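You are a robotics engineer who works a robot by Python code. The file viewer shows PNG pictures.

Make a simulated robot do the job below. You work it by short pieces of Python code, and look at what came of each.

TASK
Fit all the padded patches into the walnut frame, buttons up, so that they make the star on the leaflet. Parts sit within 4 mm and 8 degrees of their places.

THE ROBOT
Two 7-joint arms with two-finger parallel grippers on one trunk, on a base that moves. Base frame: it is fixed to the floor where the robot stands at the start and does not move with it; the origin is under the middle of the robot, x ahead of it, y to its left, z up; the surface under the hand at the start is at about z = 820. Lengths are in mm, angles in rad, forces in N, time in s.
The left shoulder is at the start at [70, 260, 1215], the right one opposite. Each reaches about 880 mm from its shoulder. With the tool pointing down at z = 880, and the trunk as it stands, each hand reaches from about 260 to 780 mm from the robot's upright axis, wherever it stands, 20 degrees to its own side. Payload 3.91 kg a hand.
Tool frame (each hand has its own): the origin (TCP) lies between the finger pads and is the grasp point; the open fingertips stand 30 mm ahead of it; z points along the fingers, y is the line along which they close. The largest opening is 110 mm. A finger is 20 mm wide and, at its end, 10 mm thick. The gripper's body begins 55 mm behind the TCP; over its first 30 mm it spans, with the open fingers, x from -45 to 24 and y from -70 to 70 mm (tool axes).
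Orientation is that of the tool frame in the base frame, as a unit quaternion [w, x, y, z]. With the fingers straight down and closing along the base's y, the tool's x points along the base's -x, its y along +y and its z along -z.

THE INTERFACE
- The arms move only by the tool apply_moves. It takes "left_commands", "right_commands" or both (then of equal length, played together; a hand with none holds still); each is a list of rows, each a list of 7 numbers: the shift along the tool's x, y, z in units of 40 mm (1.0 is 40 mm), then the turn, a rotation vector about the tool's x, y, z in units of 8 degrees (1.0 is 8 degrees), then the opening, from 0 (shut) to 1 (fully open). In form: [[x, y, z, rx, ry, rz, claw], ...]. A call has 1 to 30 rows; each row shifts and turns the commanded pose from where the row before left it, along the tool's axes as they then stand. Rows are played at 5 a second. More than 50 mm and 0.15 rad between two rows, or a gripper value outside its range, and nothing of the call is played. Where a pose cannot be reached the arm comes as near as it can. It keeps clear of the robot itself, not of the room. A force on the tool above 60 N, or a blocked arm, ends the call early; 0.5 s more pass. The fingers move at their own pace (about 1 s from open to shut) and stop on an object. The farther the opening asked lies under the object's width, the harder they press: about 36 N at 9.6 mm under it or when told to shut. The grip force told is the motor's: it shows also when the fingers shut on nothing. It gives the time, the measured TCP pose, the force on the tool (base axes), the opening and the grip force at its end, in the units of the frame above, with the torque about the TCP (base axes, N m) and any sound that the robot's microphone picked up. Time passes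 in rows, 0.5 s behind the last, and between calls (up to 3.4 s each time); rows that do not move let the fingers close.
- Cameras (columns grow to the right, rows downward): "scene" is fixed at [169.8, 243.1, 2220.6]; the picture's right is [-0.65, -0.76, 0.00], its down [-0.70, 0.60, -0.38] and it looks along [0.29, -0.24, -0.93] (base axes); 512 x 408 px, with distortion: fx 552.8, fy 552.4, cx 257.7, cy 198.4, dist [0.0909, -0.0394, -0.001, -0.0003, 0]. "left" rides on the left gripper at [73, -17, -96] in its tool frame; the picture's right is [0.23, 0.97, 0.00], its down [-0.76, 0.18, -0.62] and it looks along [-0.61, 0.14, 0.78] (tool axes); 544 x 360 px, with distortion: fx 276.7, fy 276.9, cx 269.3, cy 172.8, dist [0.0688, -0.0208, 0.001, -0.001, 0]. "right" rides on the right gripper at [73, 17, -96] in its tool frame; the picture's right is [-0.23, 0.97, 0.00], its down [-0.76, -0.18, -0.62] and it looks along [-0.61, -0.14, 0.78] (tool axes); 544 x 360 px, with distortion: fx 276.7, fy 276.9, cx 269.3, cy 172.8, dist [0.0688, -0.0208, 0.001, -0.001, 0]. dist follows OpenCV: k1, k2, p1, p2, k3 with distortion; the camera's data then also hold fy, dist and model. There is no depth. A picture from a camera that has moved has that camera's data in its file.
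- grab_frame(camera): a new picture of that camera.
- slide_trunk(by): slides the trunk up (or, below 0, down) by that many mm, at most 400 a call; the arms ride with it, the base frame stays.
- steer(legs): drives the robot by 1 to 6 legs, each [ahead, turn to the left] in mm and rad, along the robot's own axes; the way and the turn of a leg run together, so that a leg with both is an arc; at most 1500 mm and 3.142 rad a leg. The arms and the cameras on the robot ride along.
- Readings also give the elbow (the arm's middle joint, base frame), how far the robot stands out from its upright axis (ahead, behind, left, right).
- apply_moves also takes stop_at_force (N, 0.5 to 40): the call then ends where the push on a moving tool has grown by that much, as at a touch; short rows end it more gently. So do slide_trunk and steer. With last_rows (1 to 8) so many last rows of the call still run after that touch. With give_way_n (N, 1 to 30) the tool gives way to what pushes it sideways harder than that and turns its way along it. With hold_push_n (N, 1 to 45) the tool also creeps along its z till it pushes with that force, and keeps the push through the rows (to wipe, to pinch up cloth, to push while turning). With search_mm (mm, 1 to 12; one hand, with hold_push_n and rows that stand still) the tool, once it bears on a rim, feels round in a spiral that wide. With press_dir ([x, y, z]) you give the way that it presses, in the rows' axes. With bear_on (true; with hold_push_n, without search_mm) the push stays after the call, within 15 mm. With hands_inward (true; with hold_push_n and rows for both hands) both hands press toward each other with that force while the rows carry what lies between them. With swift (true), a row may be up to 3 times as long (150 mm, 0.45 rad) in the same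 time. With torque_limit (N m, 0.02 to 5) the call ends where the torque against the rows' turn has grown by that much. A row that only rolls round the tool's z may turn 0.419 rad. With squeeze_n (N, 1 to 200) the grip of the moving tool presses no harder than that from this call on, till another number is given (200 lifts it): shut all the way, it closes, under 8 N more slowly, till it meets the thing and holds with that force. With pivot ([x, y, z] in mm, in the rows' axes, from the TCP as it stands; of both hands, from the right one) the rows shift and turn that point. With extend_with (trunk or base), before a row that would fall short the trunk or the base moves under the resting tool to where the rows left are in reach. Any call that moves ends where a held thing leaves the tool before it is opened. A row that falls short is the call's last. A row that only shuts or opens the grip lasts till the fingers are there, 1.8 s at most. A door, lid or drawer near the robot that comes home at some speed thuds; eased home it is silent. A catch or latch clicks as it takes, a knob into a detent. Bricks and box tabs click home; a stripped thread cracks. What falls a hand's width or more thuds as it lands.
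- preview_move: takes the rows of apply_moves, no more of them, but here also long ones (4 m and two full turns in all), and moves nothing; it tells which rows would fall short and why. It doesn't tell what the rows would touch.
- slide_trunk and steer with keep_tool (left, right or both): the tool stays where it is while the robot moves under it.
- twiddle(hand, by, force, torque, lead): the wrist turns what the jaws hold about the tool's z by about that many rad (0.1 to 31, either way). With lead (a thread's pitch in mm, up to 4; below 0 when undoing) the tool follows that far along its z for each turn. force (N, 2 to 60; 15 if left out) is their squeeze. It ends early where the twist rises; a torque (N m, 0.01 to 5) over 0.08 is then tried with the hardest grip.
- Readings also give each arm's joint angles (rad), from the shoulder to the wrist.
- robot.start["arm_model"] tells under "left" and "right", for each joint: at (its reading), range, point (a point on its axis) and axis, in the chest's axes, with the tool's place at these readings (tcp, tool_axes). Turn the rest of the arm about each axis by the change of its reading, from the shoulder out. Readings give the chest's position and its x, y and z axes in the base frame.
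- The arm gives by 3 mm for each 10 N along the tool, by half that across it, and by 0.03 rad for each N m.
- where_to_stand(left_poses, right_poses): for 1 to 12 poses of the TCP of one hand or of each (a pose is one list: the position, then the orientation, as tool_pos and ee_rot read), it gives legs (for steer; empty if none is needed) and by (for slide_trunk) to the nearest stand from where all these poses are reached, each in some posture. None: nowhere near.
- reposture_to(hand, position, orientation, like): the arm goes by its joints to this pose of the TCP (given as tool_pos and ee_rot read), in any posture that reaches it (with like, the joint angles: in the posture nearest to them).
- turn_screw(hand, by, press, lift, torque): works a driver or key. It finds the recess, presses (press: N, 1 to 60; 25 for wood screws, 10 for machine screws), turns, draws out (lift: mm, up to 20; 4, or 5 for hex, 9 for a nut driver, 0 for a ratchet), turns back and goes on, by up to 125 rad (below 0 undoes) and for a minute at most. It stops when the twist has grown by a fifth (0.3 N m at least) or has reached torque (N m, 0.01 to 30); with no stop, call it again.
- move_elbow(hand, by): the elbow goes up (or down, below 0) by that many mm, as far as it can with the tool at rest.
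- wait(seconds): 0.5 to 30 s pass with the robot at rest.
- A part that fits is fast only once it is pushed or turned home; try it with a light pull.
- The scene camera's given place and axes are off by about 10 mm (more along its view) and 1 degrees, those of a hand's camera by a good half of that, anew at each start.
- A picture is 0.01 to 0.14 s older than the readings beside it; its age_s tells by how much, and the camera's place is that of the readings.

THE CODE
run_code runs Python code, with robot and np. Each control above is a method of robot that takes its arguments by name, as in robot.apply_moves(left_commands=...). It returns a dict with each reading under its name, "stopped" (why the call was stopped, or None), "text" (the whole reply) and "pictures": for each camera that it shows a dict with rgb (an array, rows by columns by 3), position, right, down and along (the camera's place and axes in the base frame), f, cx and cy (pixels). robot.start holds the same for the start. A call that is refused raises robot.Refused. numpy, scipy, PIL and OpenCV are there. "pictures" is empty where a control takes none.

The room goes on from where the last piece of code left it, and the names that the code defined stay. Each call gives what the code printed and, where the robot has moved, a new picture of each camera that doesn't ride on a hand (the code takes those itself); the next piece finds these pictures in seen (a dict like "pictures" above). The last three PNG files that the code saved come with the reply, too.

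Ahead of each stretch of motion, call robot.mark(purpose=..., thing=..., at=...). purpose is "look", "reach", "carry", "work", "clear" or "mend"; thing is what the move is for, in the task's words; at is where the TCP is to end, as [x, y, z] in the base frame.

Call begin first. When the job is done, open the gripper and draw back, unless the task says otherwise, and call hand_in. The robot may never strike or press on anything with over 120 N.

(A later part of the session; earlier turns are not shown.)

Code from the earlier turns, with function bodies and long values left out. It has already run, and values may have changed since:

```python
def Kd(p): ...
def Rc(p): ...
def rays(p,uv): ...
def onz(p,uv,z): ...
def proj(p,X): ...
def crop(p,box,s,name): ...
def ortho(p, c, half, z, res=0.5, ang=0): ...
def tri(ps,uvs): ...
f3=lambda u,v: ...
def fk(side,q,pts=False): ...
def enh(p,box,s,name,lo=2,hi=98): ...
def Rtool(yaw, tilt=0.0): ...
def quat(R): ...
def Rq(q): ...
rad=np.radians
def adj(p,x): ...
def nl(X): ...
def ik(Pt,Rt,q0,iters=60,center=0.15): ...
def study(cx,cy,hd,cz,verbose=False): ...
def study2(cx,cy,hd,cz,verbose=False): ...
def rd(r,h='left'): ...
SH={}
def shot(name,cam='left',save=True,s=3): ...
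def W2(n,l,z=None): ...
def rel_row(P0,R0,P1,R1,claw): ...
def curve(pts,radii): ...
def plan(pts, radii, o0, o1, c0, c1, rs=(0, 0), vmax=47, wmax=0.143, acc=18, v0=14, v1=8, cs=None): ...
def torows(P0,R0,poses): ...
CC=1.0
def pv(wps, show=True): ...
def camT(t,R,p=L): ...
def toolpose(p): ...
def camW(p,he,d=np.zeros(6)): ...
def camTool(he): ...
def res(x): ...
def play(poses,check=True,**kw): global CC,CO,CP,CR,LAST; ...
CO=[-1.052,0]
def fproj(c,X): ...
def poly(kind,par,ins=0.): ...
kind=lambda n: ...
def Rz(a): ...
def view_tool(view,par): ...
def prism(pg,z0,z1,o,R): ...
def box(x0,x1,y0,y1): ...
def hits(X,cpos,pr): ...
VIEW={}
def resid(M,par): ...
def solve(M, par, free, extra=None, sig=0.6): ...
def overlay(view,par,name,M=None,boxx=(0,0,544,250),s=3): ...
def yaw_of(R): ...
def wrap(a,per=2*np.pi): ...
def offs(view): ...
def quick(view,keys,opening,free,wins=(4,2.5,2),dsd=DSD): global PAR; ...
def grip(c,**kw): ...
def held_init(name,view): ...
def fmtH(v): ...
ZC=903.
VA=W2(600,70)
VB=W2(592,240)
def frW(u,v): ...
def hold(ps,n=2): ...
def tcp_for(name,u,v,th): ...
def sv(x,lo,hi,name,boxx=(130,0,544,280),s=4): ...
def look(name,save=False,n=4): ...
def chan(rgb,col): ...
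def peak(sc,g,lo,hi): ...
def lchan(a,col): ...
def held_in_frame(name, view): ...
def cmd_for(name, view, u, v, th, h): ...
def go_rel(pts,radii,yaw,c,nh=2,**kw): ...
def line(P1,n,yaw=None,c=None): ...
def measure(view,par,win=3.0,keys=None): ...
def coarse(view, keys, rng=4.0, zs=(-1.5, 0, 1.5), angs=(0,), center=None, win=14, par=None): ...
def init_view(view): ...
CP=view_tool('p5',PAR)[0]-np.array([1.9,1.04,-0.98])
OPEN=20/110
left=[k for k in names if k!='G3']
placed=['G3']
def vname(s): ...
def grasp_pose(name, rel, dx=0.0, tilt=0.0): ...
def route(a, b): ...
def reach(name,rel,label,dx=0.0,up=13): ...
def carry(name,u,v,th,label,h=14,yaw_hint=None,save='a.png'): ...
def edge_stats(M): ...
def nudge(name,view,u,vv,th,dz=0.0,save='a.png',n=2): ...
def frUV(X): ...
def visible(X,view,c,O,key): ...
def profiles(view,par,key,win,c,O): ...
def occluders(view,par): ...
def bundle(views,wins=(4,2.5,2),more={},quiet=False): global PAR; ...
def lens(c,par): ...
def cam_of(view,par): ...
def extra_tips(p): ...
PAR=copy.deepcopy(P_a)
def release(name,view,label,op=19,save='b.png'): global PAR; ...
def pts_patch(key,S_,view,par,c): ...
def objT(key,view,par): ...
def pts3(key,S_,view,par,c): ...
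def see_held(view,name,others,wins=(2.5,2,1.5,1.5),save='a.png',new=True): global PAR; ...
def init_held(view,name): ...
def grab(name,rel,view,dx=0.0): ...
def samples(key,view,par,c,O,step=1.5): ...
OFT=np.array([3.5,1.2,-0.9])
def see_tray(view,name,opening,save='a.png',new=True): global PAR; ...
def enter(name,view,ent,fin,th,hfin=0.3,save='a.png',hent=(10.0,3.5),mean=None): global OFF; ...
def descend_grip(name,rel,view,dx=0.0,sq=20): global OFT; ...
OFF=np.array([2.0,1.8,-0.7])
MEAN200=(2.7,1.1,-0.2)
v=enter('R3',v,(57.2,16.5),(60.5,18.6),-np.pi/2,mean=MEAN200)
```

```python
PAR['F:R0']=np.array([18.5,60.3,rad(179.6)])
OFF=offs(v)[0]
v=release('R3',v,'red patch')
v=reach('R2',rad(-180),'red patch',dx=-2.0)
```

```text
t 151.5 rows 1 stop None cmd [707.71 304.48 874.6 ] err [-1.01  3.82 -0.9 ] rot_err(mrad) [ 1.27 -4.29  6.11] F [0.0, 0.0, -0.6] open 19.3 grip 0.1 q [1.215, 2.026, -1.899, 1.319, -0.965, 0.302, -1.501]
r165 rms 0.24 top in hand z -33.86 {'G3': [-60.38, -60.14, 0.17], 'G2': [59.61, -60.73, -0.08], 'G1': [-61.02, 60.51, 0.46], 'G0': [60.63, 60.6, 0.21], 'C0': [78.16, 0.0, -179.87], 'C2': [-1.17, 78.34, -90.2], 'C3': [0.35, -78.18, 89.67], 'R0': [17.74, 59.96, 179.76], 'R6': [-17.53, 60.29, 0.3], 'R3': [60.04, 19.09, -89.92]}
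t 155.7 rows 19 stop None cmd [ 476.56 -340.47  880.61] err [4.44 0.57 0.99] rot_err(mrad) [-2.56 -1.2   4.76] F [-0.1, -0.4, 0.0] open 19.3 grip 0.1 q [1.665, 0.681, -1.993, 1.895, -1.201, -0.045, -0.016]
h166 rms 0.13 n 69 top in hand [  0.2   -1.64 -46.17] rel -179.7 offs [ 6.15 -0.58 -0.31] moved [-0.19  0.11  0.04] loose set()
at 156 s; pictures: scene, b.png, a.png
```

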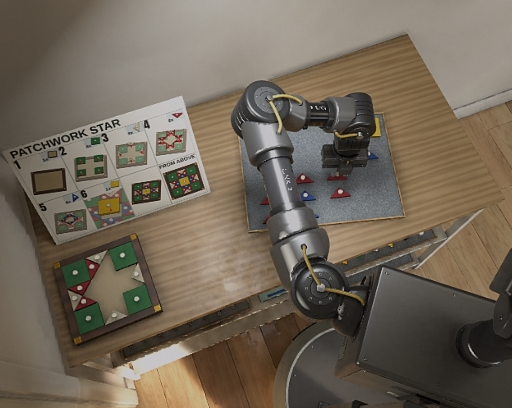

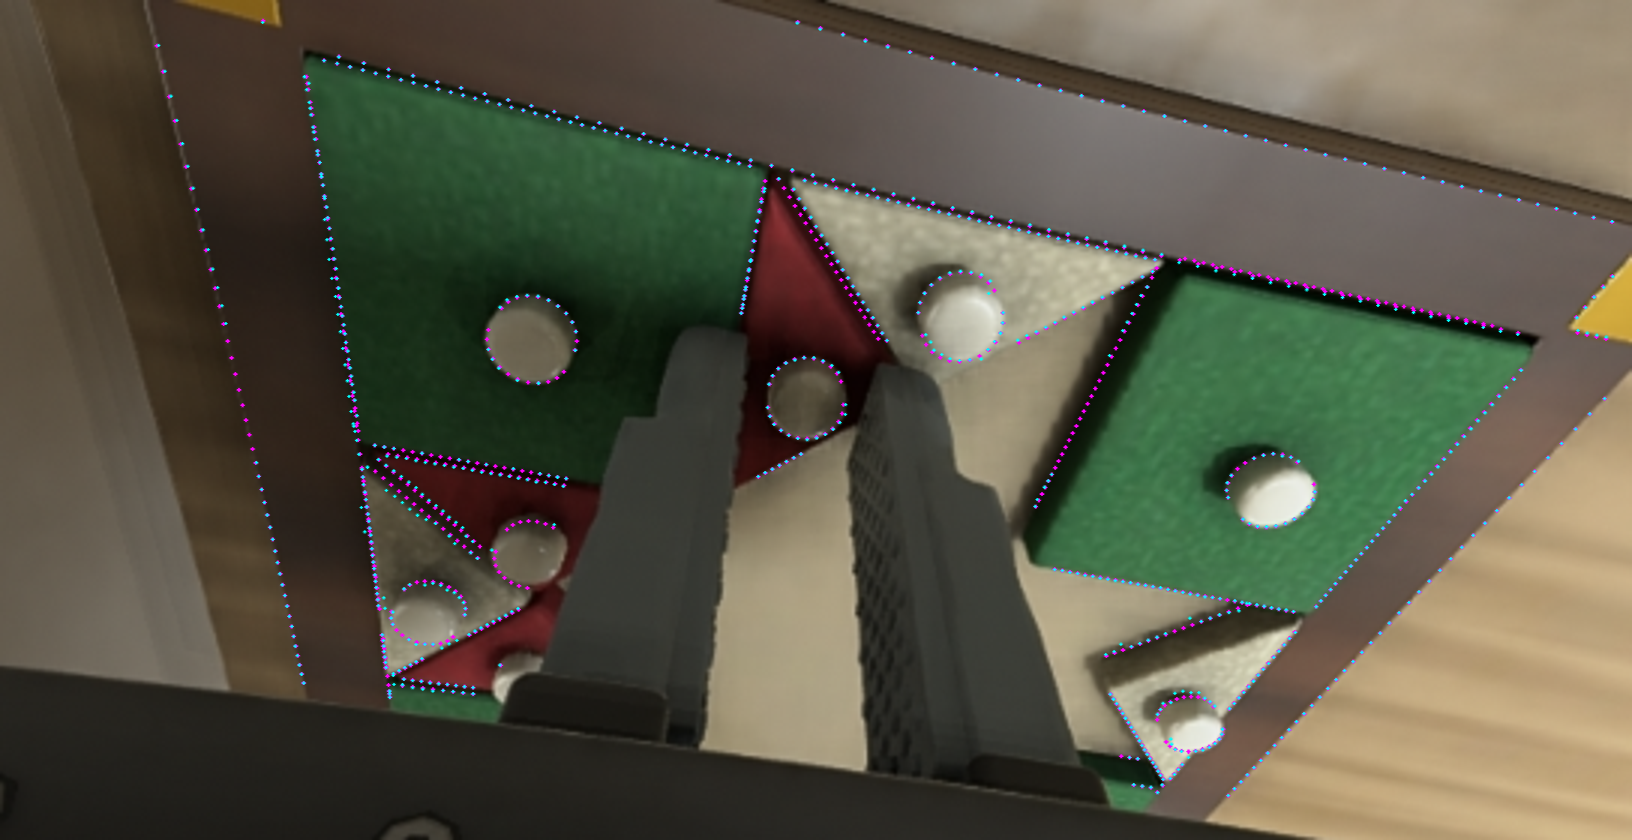

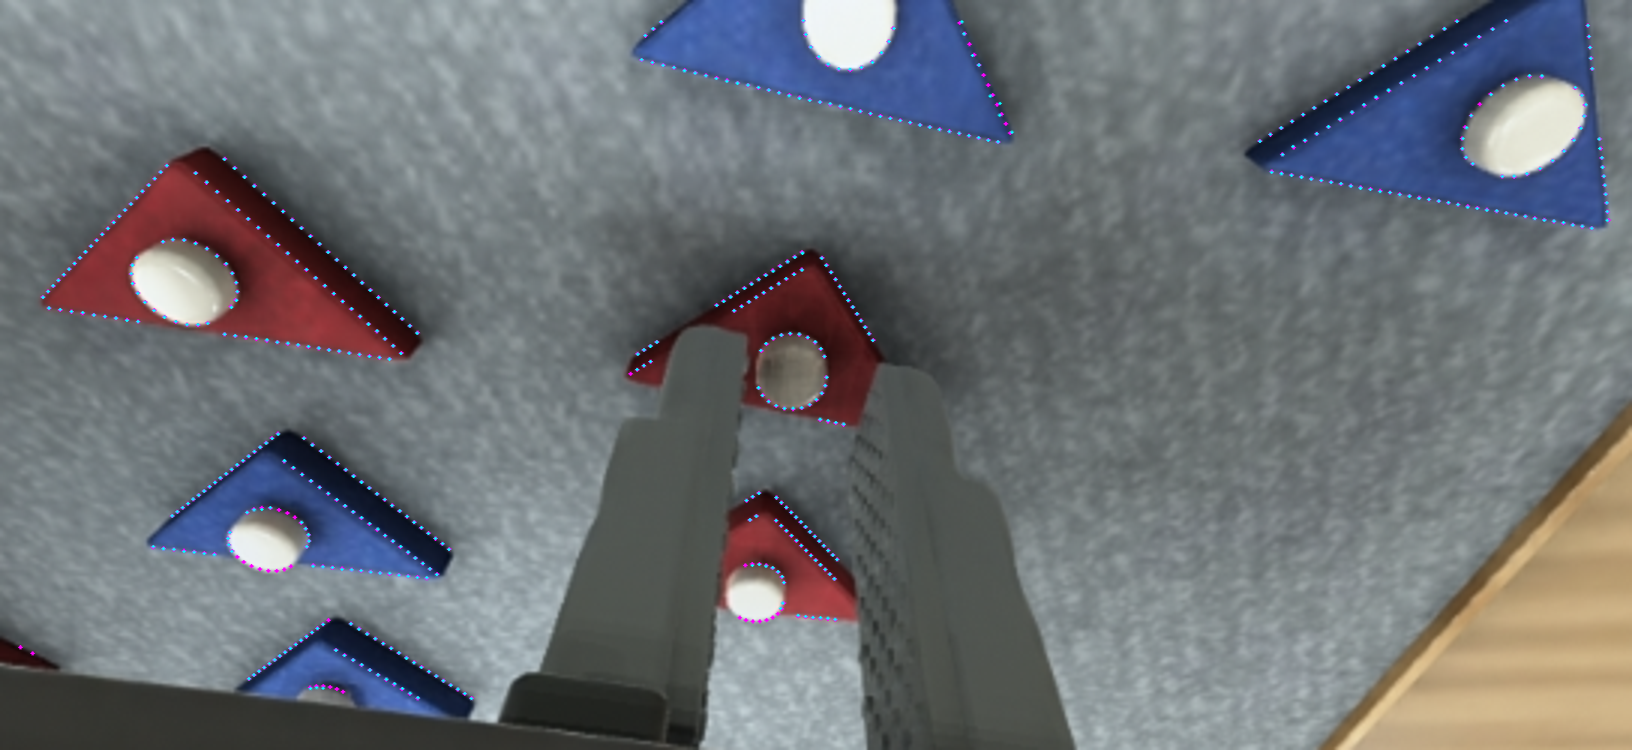

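```python
PAR['F:R0']=np.array([18.5,60.3,rad(179.6)]); PAR['F:G1']=np.array([-60.7,60.45,rad(0.1)])
grab('R2',rad(-180),v,dx=-2.0)
OFF=np.array([1.2,2.8,-1.5])
v=carry('R2',56.8,-16.5,np.pi/2,'red patch',h=15,yaw_hint=rad(-110))
```

```text
t 156.7 rows 3 stop None cmd [ 476.   -337.97  867.98] err [ 3.9   1.27 -0.28] rot_err(mrad) [-2.56 -1.19  9.31] F [-0.2, 0.6, -0.4] open 19.3 grip 0.0 q [1.637, 0.682, -2.0, 1.89, -1.183, -0.072, -0.026]
g167 rms 0.14 n 51 top in hand [ -1.9    0.44 -33.26] rel -179.7 offs [ 6.34 -0.05 -0.6 ] moved [-0.08  0.11 -0.09] loose set()
t 157.7 rows 1 stop None cmd [ 476.   -337.97  867.98] err [ 3.7   1.17 -0.38] rot_err(mrad) [-2.56 -1.19  9.31] F [0.1, 0.6, 1.1] open 10.3 grip 19.0 q [1.637, 0.681, -2.0, 1.89, -1.185, -0.072, -0.024]
c168 rms 0.13 H [ -2.02   0.14 179.67 -33.31   0.28  -0.39]
t 162.0 rows 20 stop None cmd [695.39 268.25 889.42] err [-2.09  1.75  1.28] rot_err(mrad) [-1.63 -1.16  3.87] F [-0.1, 0.4, 0.8] open 10.3 grip 19.5 q [1.239, 2.073, -1.784, 1.487, -1.077, 0.197, 0.166]
p169 rms 0.18 H [ -1.91   0.19 179.6  -33.4    0.21  -0.36] | in frame [ 56.38 -17.2 ] th 90.24 h 15.62 | d [ 1.97  0.35  0.52 -1.55 -1.95 -0.44] offs [ 0.49  2.41 -0.79]
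   shifted to {'G2': [59.19, -60.75, -0.03]}
at 162 s; pictures: scene, b.png, a.png
```

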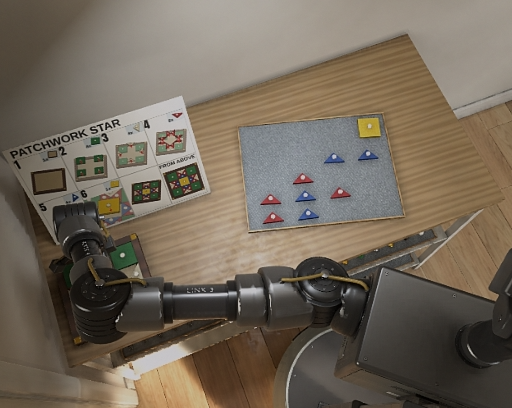

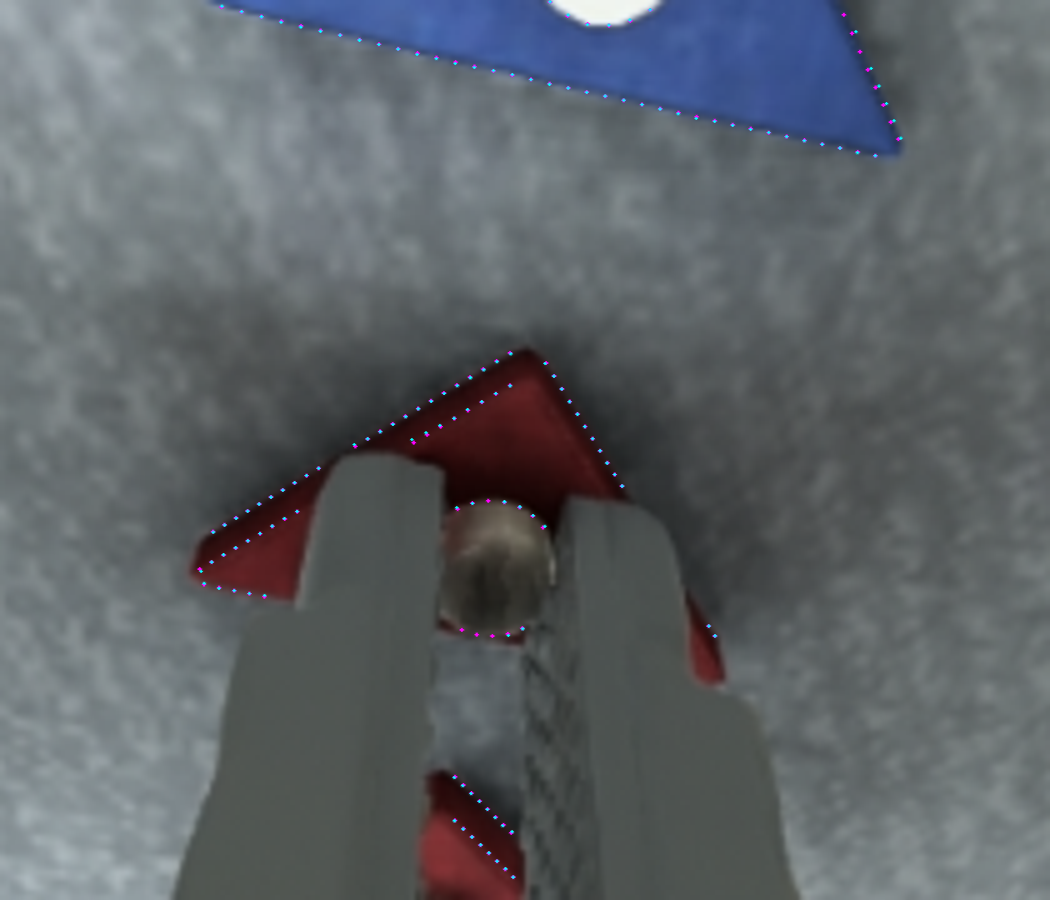

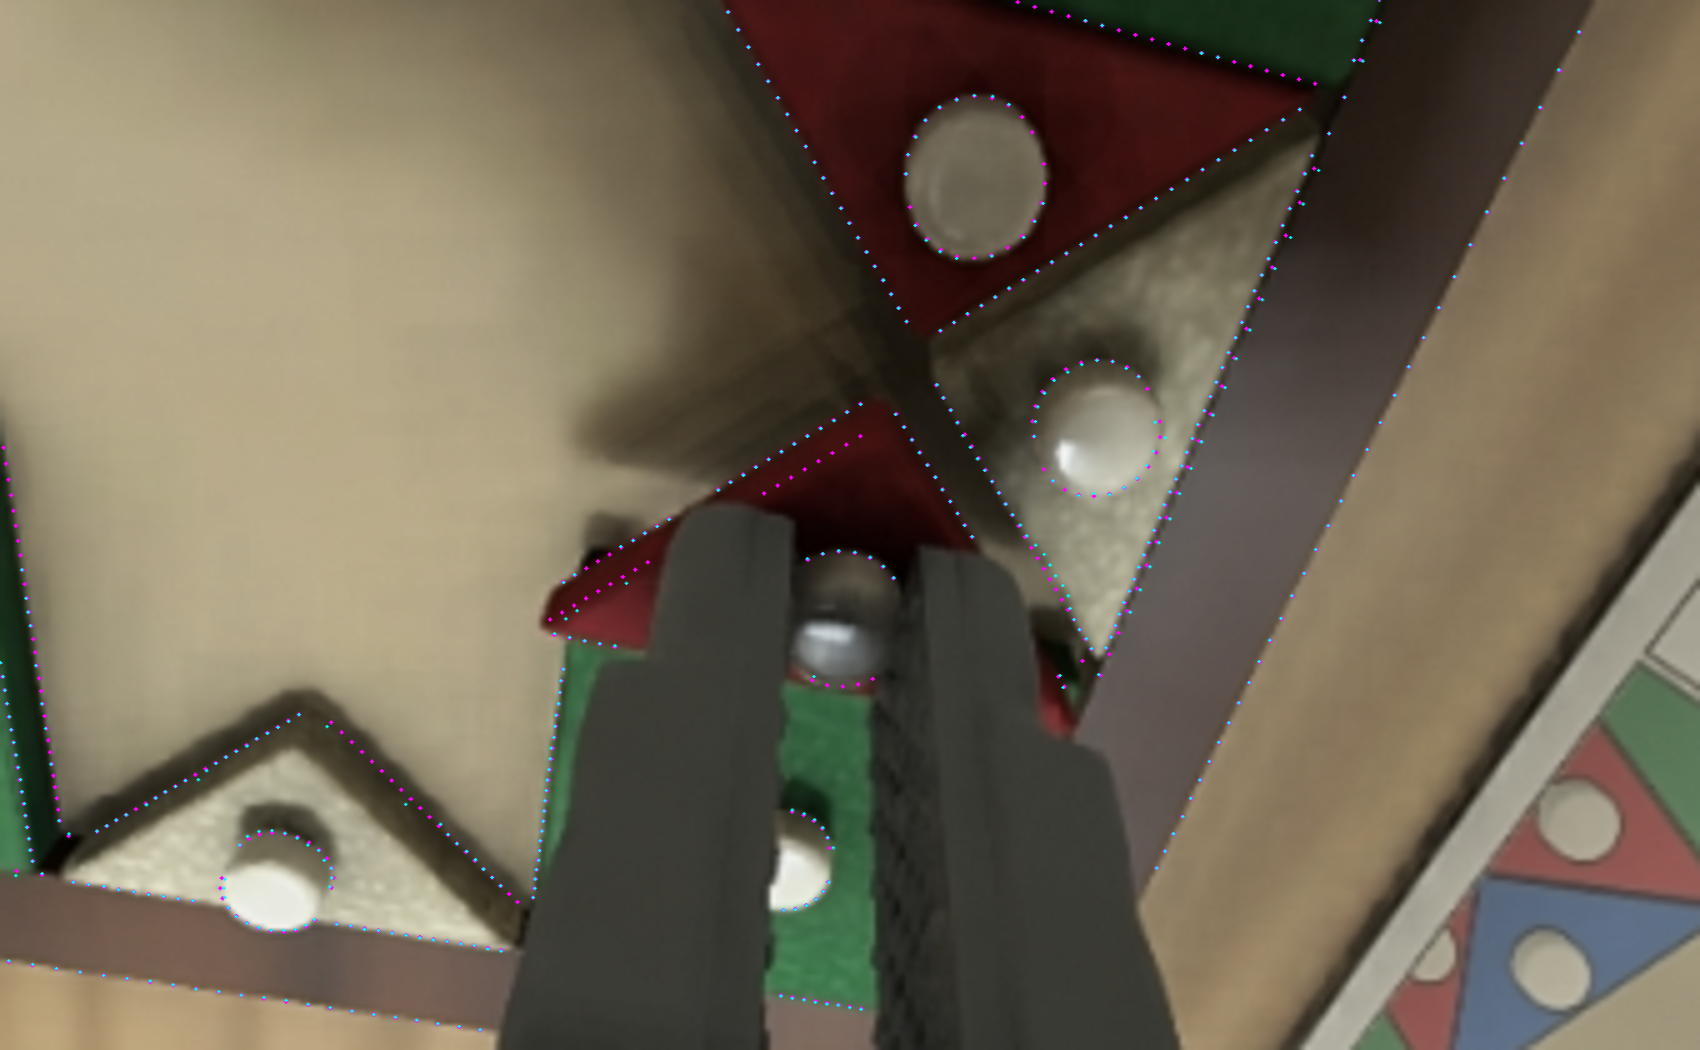

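```python
MEAN110=(1.7,2.6,-0.6)
v=enter('R2',v,(56.9,-16.6),(60.5,-18.6),np.pi/2,hfin=0.1,mean=MEAN110)
```

```text
t 163.3 rows 6 stop None cmd [698.19 265.49 873.81] err [-0.19  4.01 -0.61] rot_err(mrad) [0.   0.   8.09] F [-1.7, 0.6, 0.2] open 10.3 grip 19.4 q [1.258, 2.042, -1.838, 1.459, -1.04, 0.197, 0.171]
   torque [0.03, 0.05, -0.01]
e170 rms 0.21 H [ -2.05   0.13 179.76 -33.27  -0.13   0.07] | in frame [ 60.97 -17.73] th 90.41 h 0.71 | d [ 1.07  0.49  0.38 -0.82 -0.31  0.32] offs [ 1.84  3.01 -0.22]
at 163 s; pictures: scene, a.png
```

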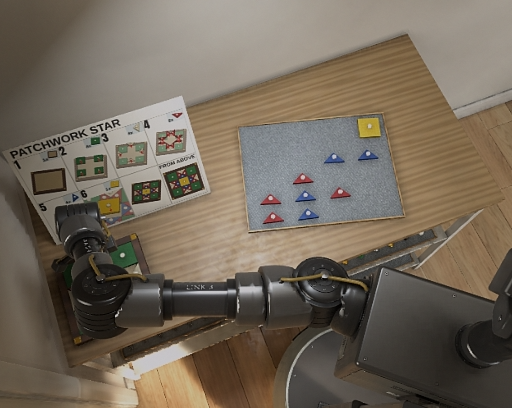

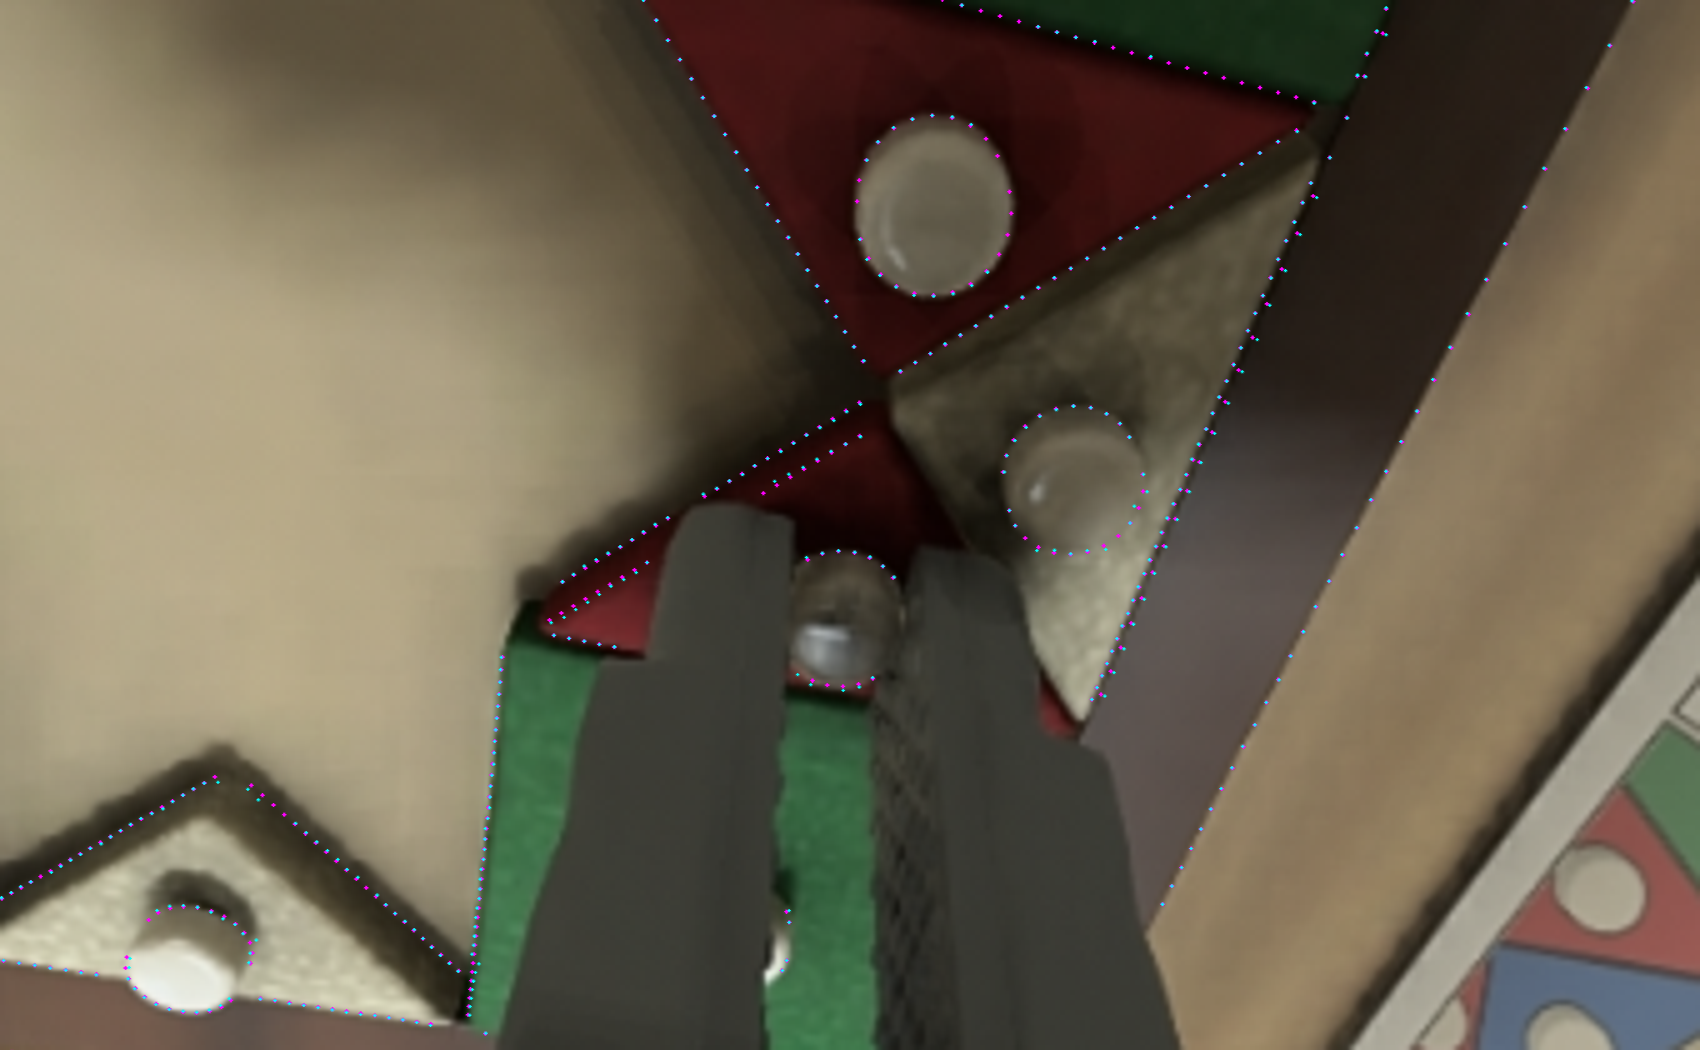

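```python
OFF=offs(v)[0]
v=release('R2',v,'red patch')
v=reach('R5',rad(-90),'red patch',dx=2.0)
```

```text
t 163.9 rows 1 stop None cmd [698.19 265.49 873.81] err [ 0.11  3.81 -0.81] rot_err(mrad) [0.   0.   8.09] F [-1.5, -0.1, -0.3] open 19.5 grip 0.1 q [1.258, 2.042, -1.838, 1.459, -1.038, 0.197, 0.171]
r171 rms 0.20 top in hand z -33.69 {'G3': [-60.44, -60.22, 0.04], 'G2': [59.2, -60.86, -0.16], 'G0': [60.34, 60.73, 0.01], 'C0': [77.72, 0.05, -180.06], 'C3': [0.09, -78.11, 89.88], 'R3': [59.72, 18.94, -89.96], 'R2': [60.91, -17.95, 90.18]}
t 167.9 rows 18 stop None cmd [ 436.49 -307.22  880.98] err [ 4.31 -0.48 -0.78] rot_err(mrad) [-1.67 -5.4  11.21] F [-0.4, 0.1, -0.6] open 19.5 grip 0.0 q [1.662, 0.677, -1.986, 2.091, -1.227, -0.117, 1.84]
h172 rms 0.16 n 72 top in hand [  1.93  -0.66 -45.47] rel -89.3 offs [ 6.18 -1.03 -1.38] moved [-0.26 -0.07 -0.15] loose set()
at 168 s; pictures: scene, b.png, a.png
```

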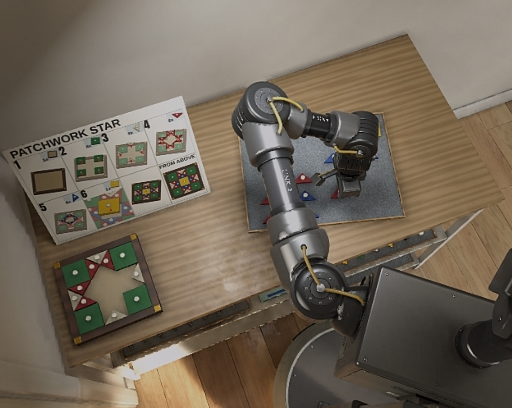

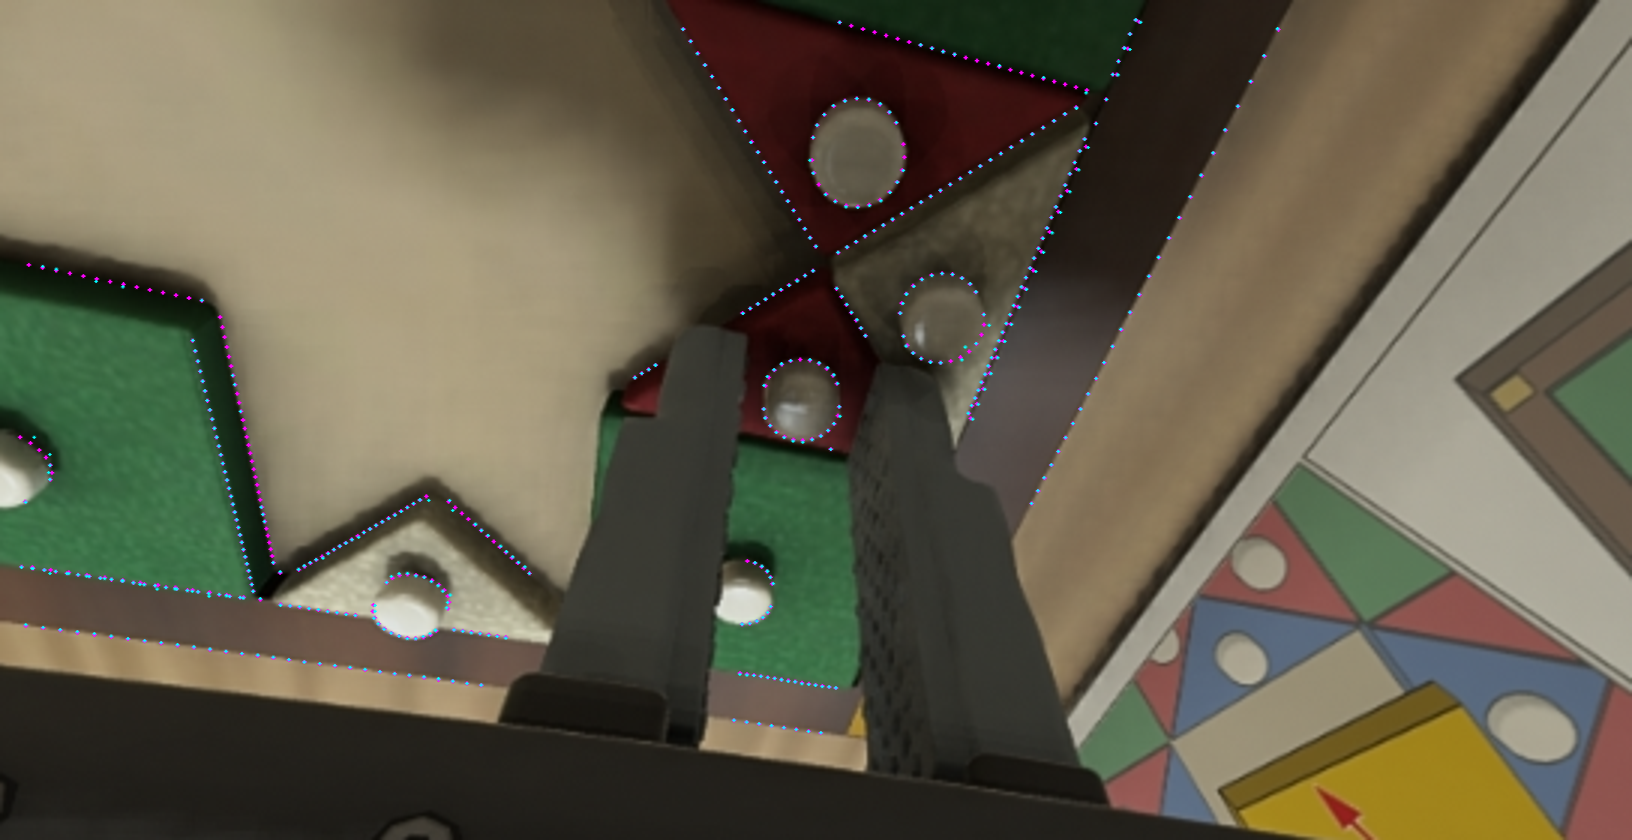

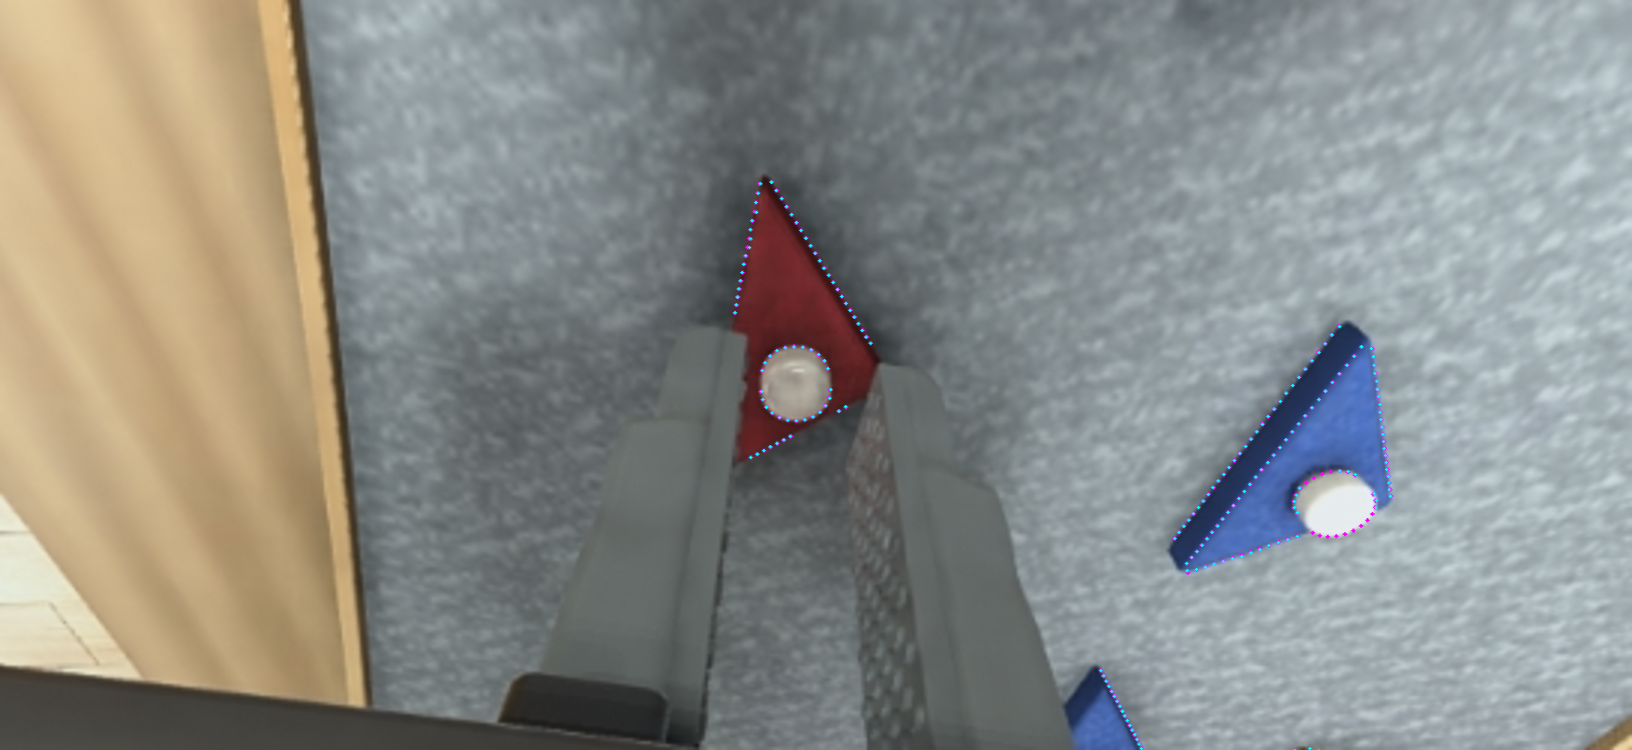

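```python
grab('R5',rad(-90),v,dx=2.0)
OFF=np.array([2.0,1.5,-1.3])
v=carry('R5',-56.2,16.5,-np.pi/2,'red patch',h=15,yaw_hint=rad(-200))
```

```text
t 168.7 rows 2 stop None cmd [ 436.2  -306.84  868.52] err [5.3  0.64 0.28] rot_err(mrad) [ 0.07 -4.47  6.81] F [0.1, 0.1, -0.3] open 19.5 grip 0.0 q [1.634, 0.677, -1.993, 2.08, -1.213, -0.143, 1.815]
g173 rms 0.15 n 60 top in hand [  2.82   0.61 -33.17] rel -90.0 offs [ 5.76 -0.12 -1.21] moved [-0.18 -0.12 -0.04] loose set()
t 169.7 rows 1 stop None cmd [ 436.2  -306.84  868.52] err [5.3  0.54 0.38] rot_err(mrad) [ 0.07 -4.47  6.81] F [-0.1, 0.4, 1.0] open 10.4 grip 19.2 q [1.634, 0.677, -1.991, 2.079, -1.213, -0.141, 1.813]
c174 rms 0.13 H [  2.76   0.09  90.37 -33.2   -0.22  -0.  ]
t 174.2 rows 21 stop None cmd [602.73 339.68 889.12] err [ 0.07  1.62 -0.32] rot_err(mrad) [-0.35 -1.97 10.48] F [-0.4, 0.1, 0.1] open 10.4 grip 19.2 q [1.227, 2.316, -1.936, 1.655, -0.932, 0.183, -1.503]
p175 rms 0.21 H [  2.82   0.08  90.45 -33.29  -0.22  -0.08] | in frame [-56.33  15.45] th -89.39 h 15.00 | d [ 3.66 -0.28 -0.27  0.53  1.09 -1.97] offs [ 1.57  0.62 -1.21]
   shifted to {'R6': [-16.99, 60.35, 0.28]}
at 174 s; pictures: scene, b.png, a.png
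```

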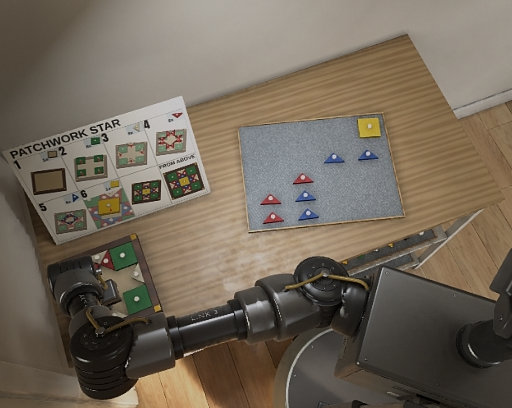

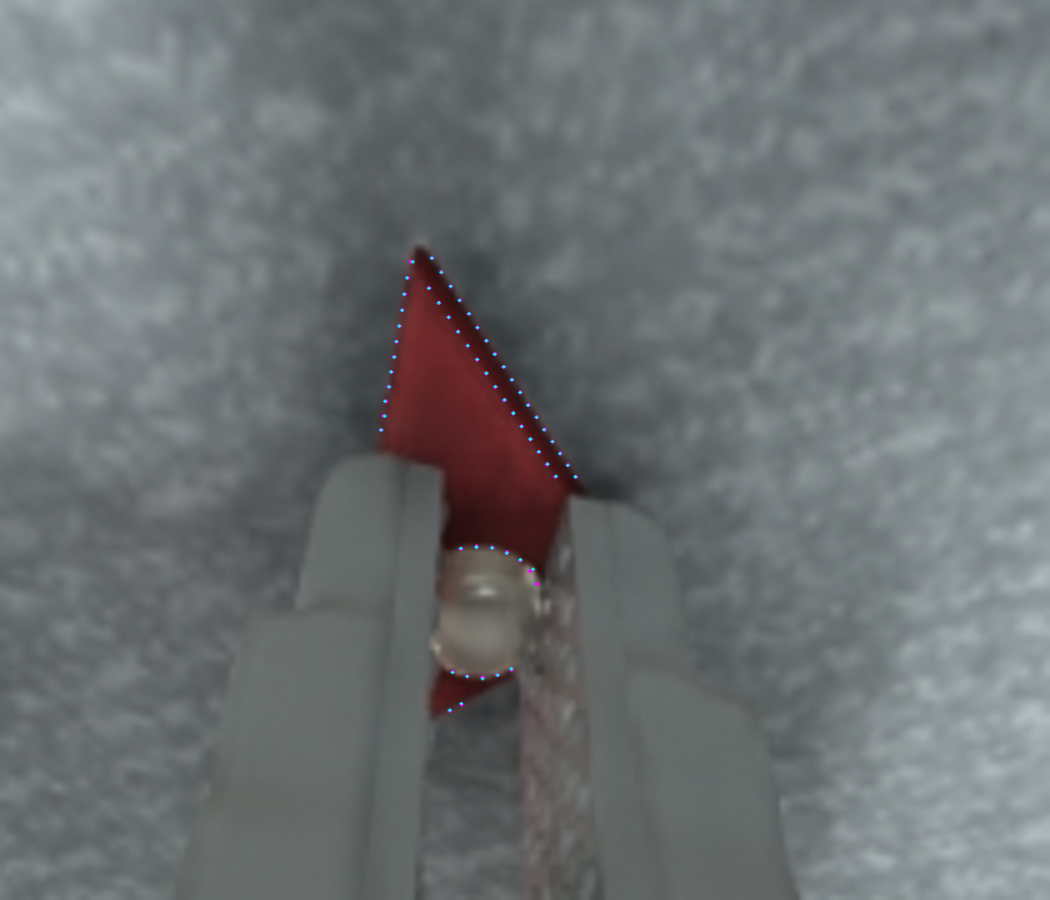

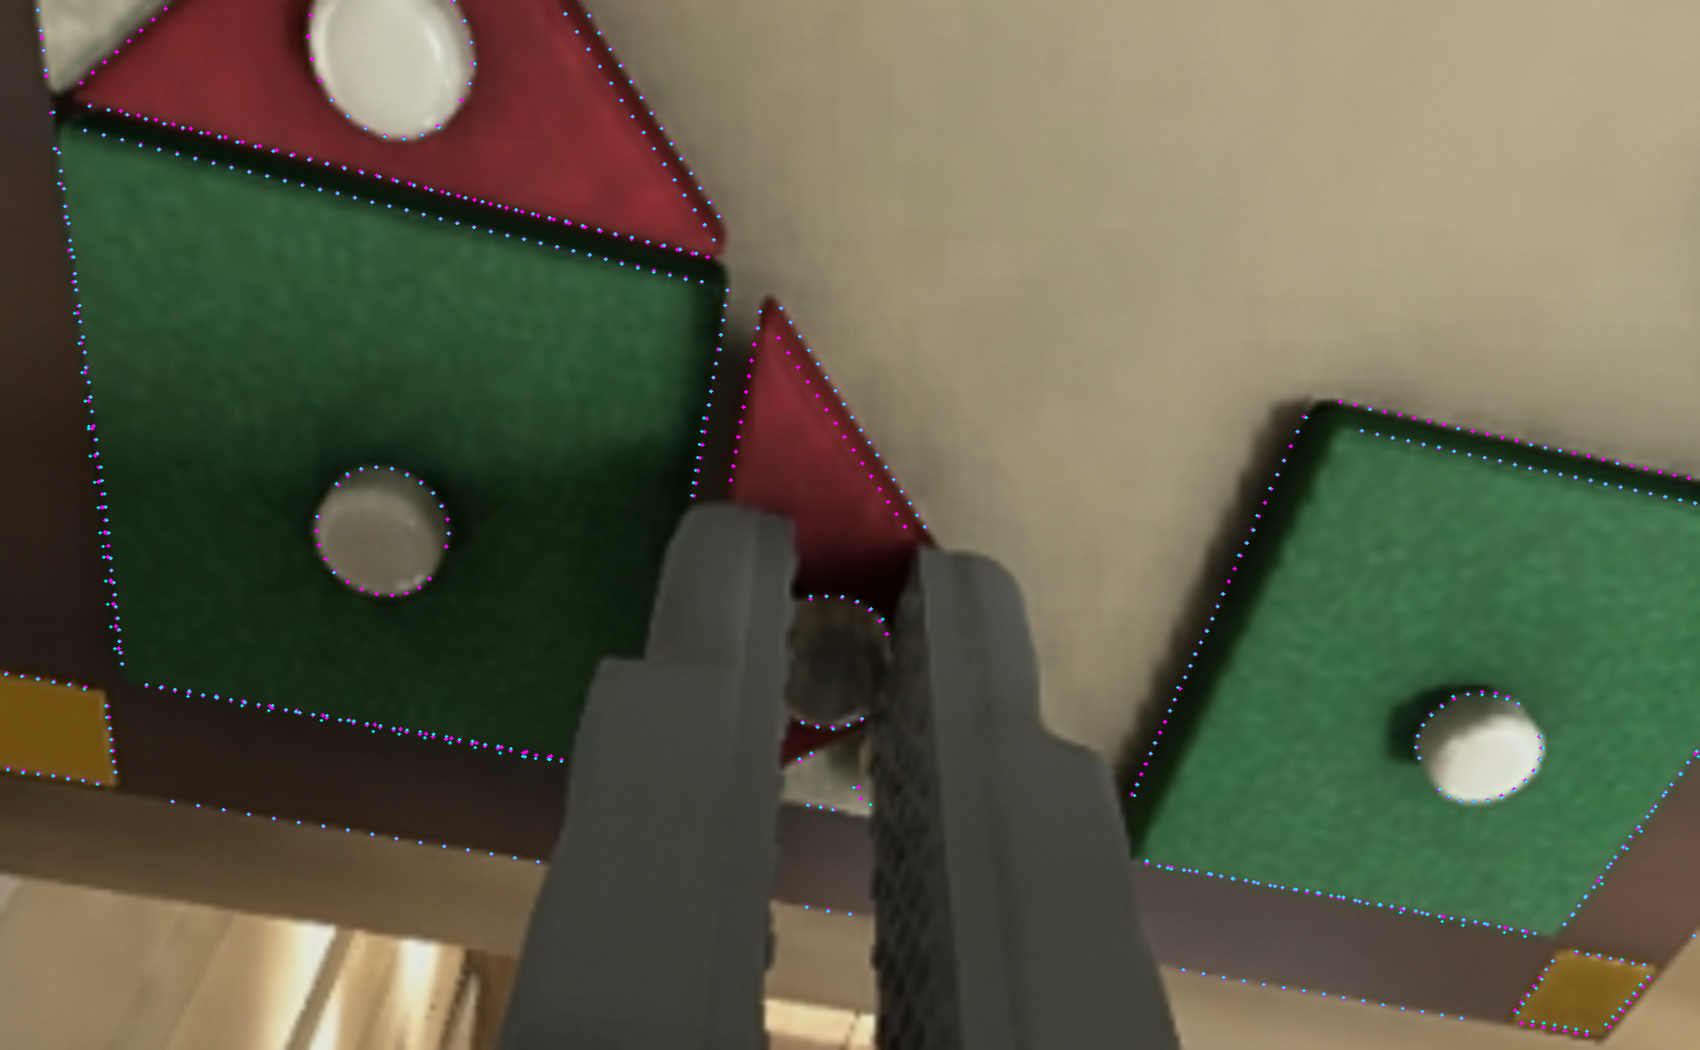

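```python
v=enter('R5',v,(-56.2,16.4),(-60.5,18.5),-np.pi/2,hfin=0.0,mean=(2.3,1.1,-0.4))
```

```text
t 175.5 rows 6 stop None cmd [599.46 343.79 873.71] err [-0.36  2.41  1.49] rot_err(mrad) [-1.97  0.36  8.97] F [0.4, 0.1, 1.0] open 10.4 grip 19.3 q [1.253, 2.306, -1.99, 1.635, -0.901, 0.173, -1.529]
   torque [-0.01, 0.01, -0.03]
e176 rms 0.20 H [  2.74   0.11  90.52 -33.22  -0.37  -0.25] | in frame [-59.93  18.09] th -90.06 h 0.52 | d [ 2.97 -1.66  0.1  -0.45  1.7  -2.68] offs [ 2.22  0.26 -0.36]
at 175 s; pictures: scene, a.png
```

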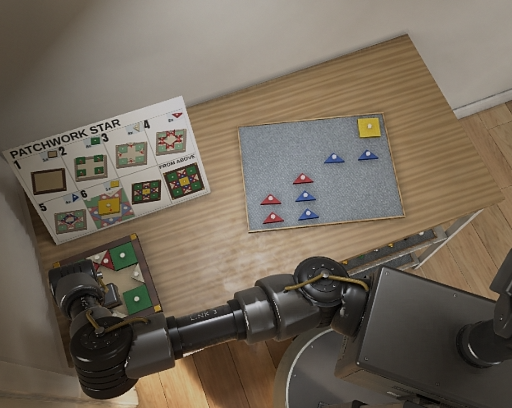

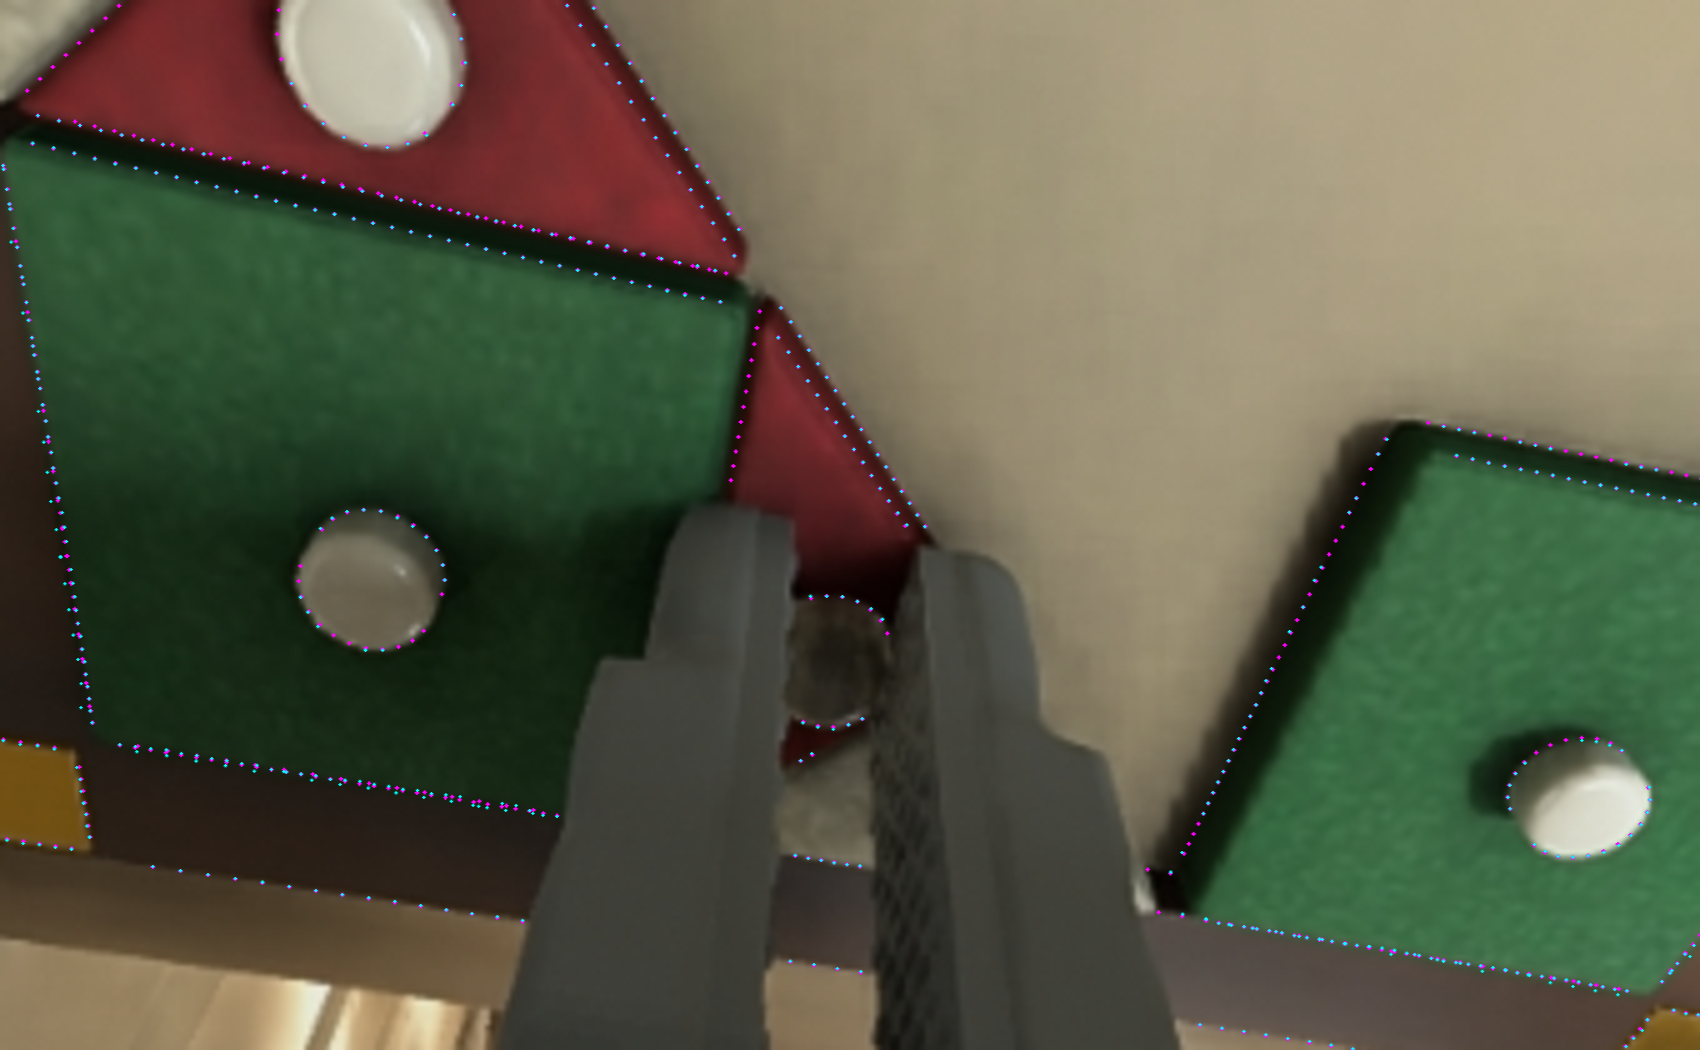

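```python
def vias(P):
    # way points between frame and tray (frame side first); patches at the tray's near end need only one
    if P[1]>-215: return [np.array([622.,60.]) if P[0]<530 else np.array([630.,50.])]
    return [VB,VA]
def reach(name,rel,label,dx=0.0,up=13):
    P1,yaw=grasp_pose(name,rel,dx); Pc=P1-OFT; W=vias(P1)
    robot.mark(purpose='reach',thing=label,at=[float(x) for x in P1])
    pts=[CP,np.r_[CP[:2],ZC-3]]+[np.r_[w,ZC-3] for w in W]+[np.r_[Pc[:2],ZC-3],Pc+[0,0,up]]
    ps=hold(plan(pts,[12]+[120]*len(W)+[20],CO,[yaw,0],CC,OPEN,rs=(18,10),v0=8),1)
    r=play(ps); view=vname('h'); see_tray(view,name,20); return view
def carry(name,u,v,th,label,h=14,yaw_hint=None,save='a.png'):
    hh=PAR['H:'+name]; yaw=PAR['fr'][2]+th-hh[2]; yaw=yaw_hint+wrap(yaw-yaw_hint) if yaw_hint is not None else CO[0]+wrap(yaw-CO[0])
    P1=np.r_[frW(u,v)-(Rz(yaw)@[hh[0],hh[1],0])[:2],PAR['ff'][0]+PAR['t'][0]-hh[3]]; Pc=P1-OFF; W=vias(CP)[::-1]
    robot.mark(purpose='carry',thing=label,at=[float(x) for x in P1])
    pts=[CP,np.r_[CP[:2],ZC]]+[np.r_[w,ZC] for w in W]+[np.r_[Pc[:2],ZC],Pc+[0,0,h]]
    r=play(hold(plan(pts,[16]+[120]*len(W)+[14],CO,[yaw,0],0,0,rs=(28,10),v0=6),2))
    assert r['left_opening']>8 and not r['stopped']
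    view=vname('p'); look(view); VIEW[view]=dict(keys=['fr','H:'+name]+['F:'+k for k in placed],open=11.5); PAR['d:'+view]=np.zeros(6)
    init_held(view,name); see_held(view,name,placed,new=False,save=save); return view
OFF=offs(v)[0]
v=release('R5',v,'red patch')
OFT=np.array([5.0,0.3,-0.7])
v=reach('R4',rad(-180),'red patch',dx=-2.0)
```

```text
t 176.0 rows 1 stop None cmd [599.46 343.79 873.71] err [-0.36  2.61  1.29] rot_err(mrad) [-1.97  0.36  8.97] F [0.3, 0.1, -0.8] open 19.3 grip 0.0 q [1.253, 2.306, -1.99, 1.635, -0.901, 0.173, -1.529]
r177 rms 0.22 top in hand z -33.52 {'G3': [-60.4, -60.19, -0.02], 'G1': [-60.65, 60.64, 0.08], 'C1': [-78.3, 1.3, -0.02], 'C2': [-1.17, 78.3, -90.16], 'C3': [0.09, -78.16, 89.71], 'R6': [-17.01, 60.41, 0.29], 'R5': [-60.44, 18.11, -90.16]}
t 179.5 rows 16 stop None cmd [ 544.54 -156.02  881.23] err [ 3.86  1.52 -0.53] rot_err(mrad) [ 1.89 -0.66  7.84] F [-0.6, -0.3, -0.4] open 19.3 grip 0.1 q [1.431, 1.258, -1.691, 2.201, -1.391, -0.185, -0.255]
h178 rms 0.13 n 74 top in hand [ -0.91   0.07 -46.32] rel -179.5 offs [ 5.66 -0.33 -0.78] moved [-0.15  0.09  0.19] loose {'T:B3'}
at 179 s; pictures: scene, b.png, a.png
```

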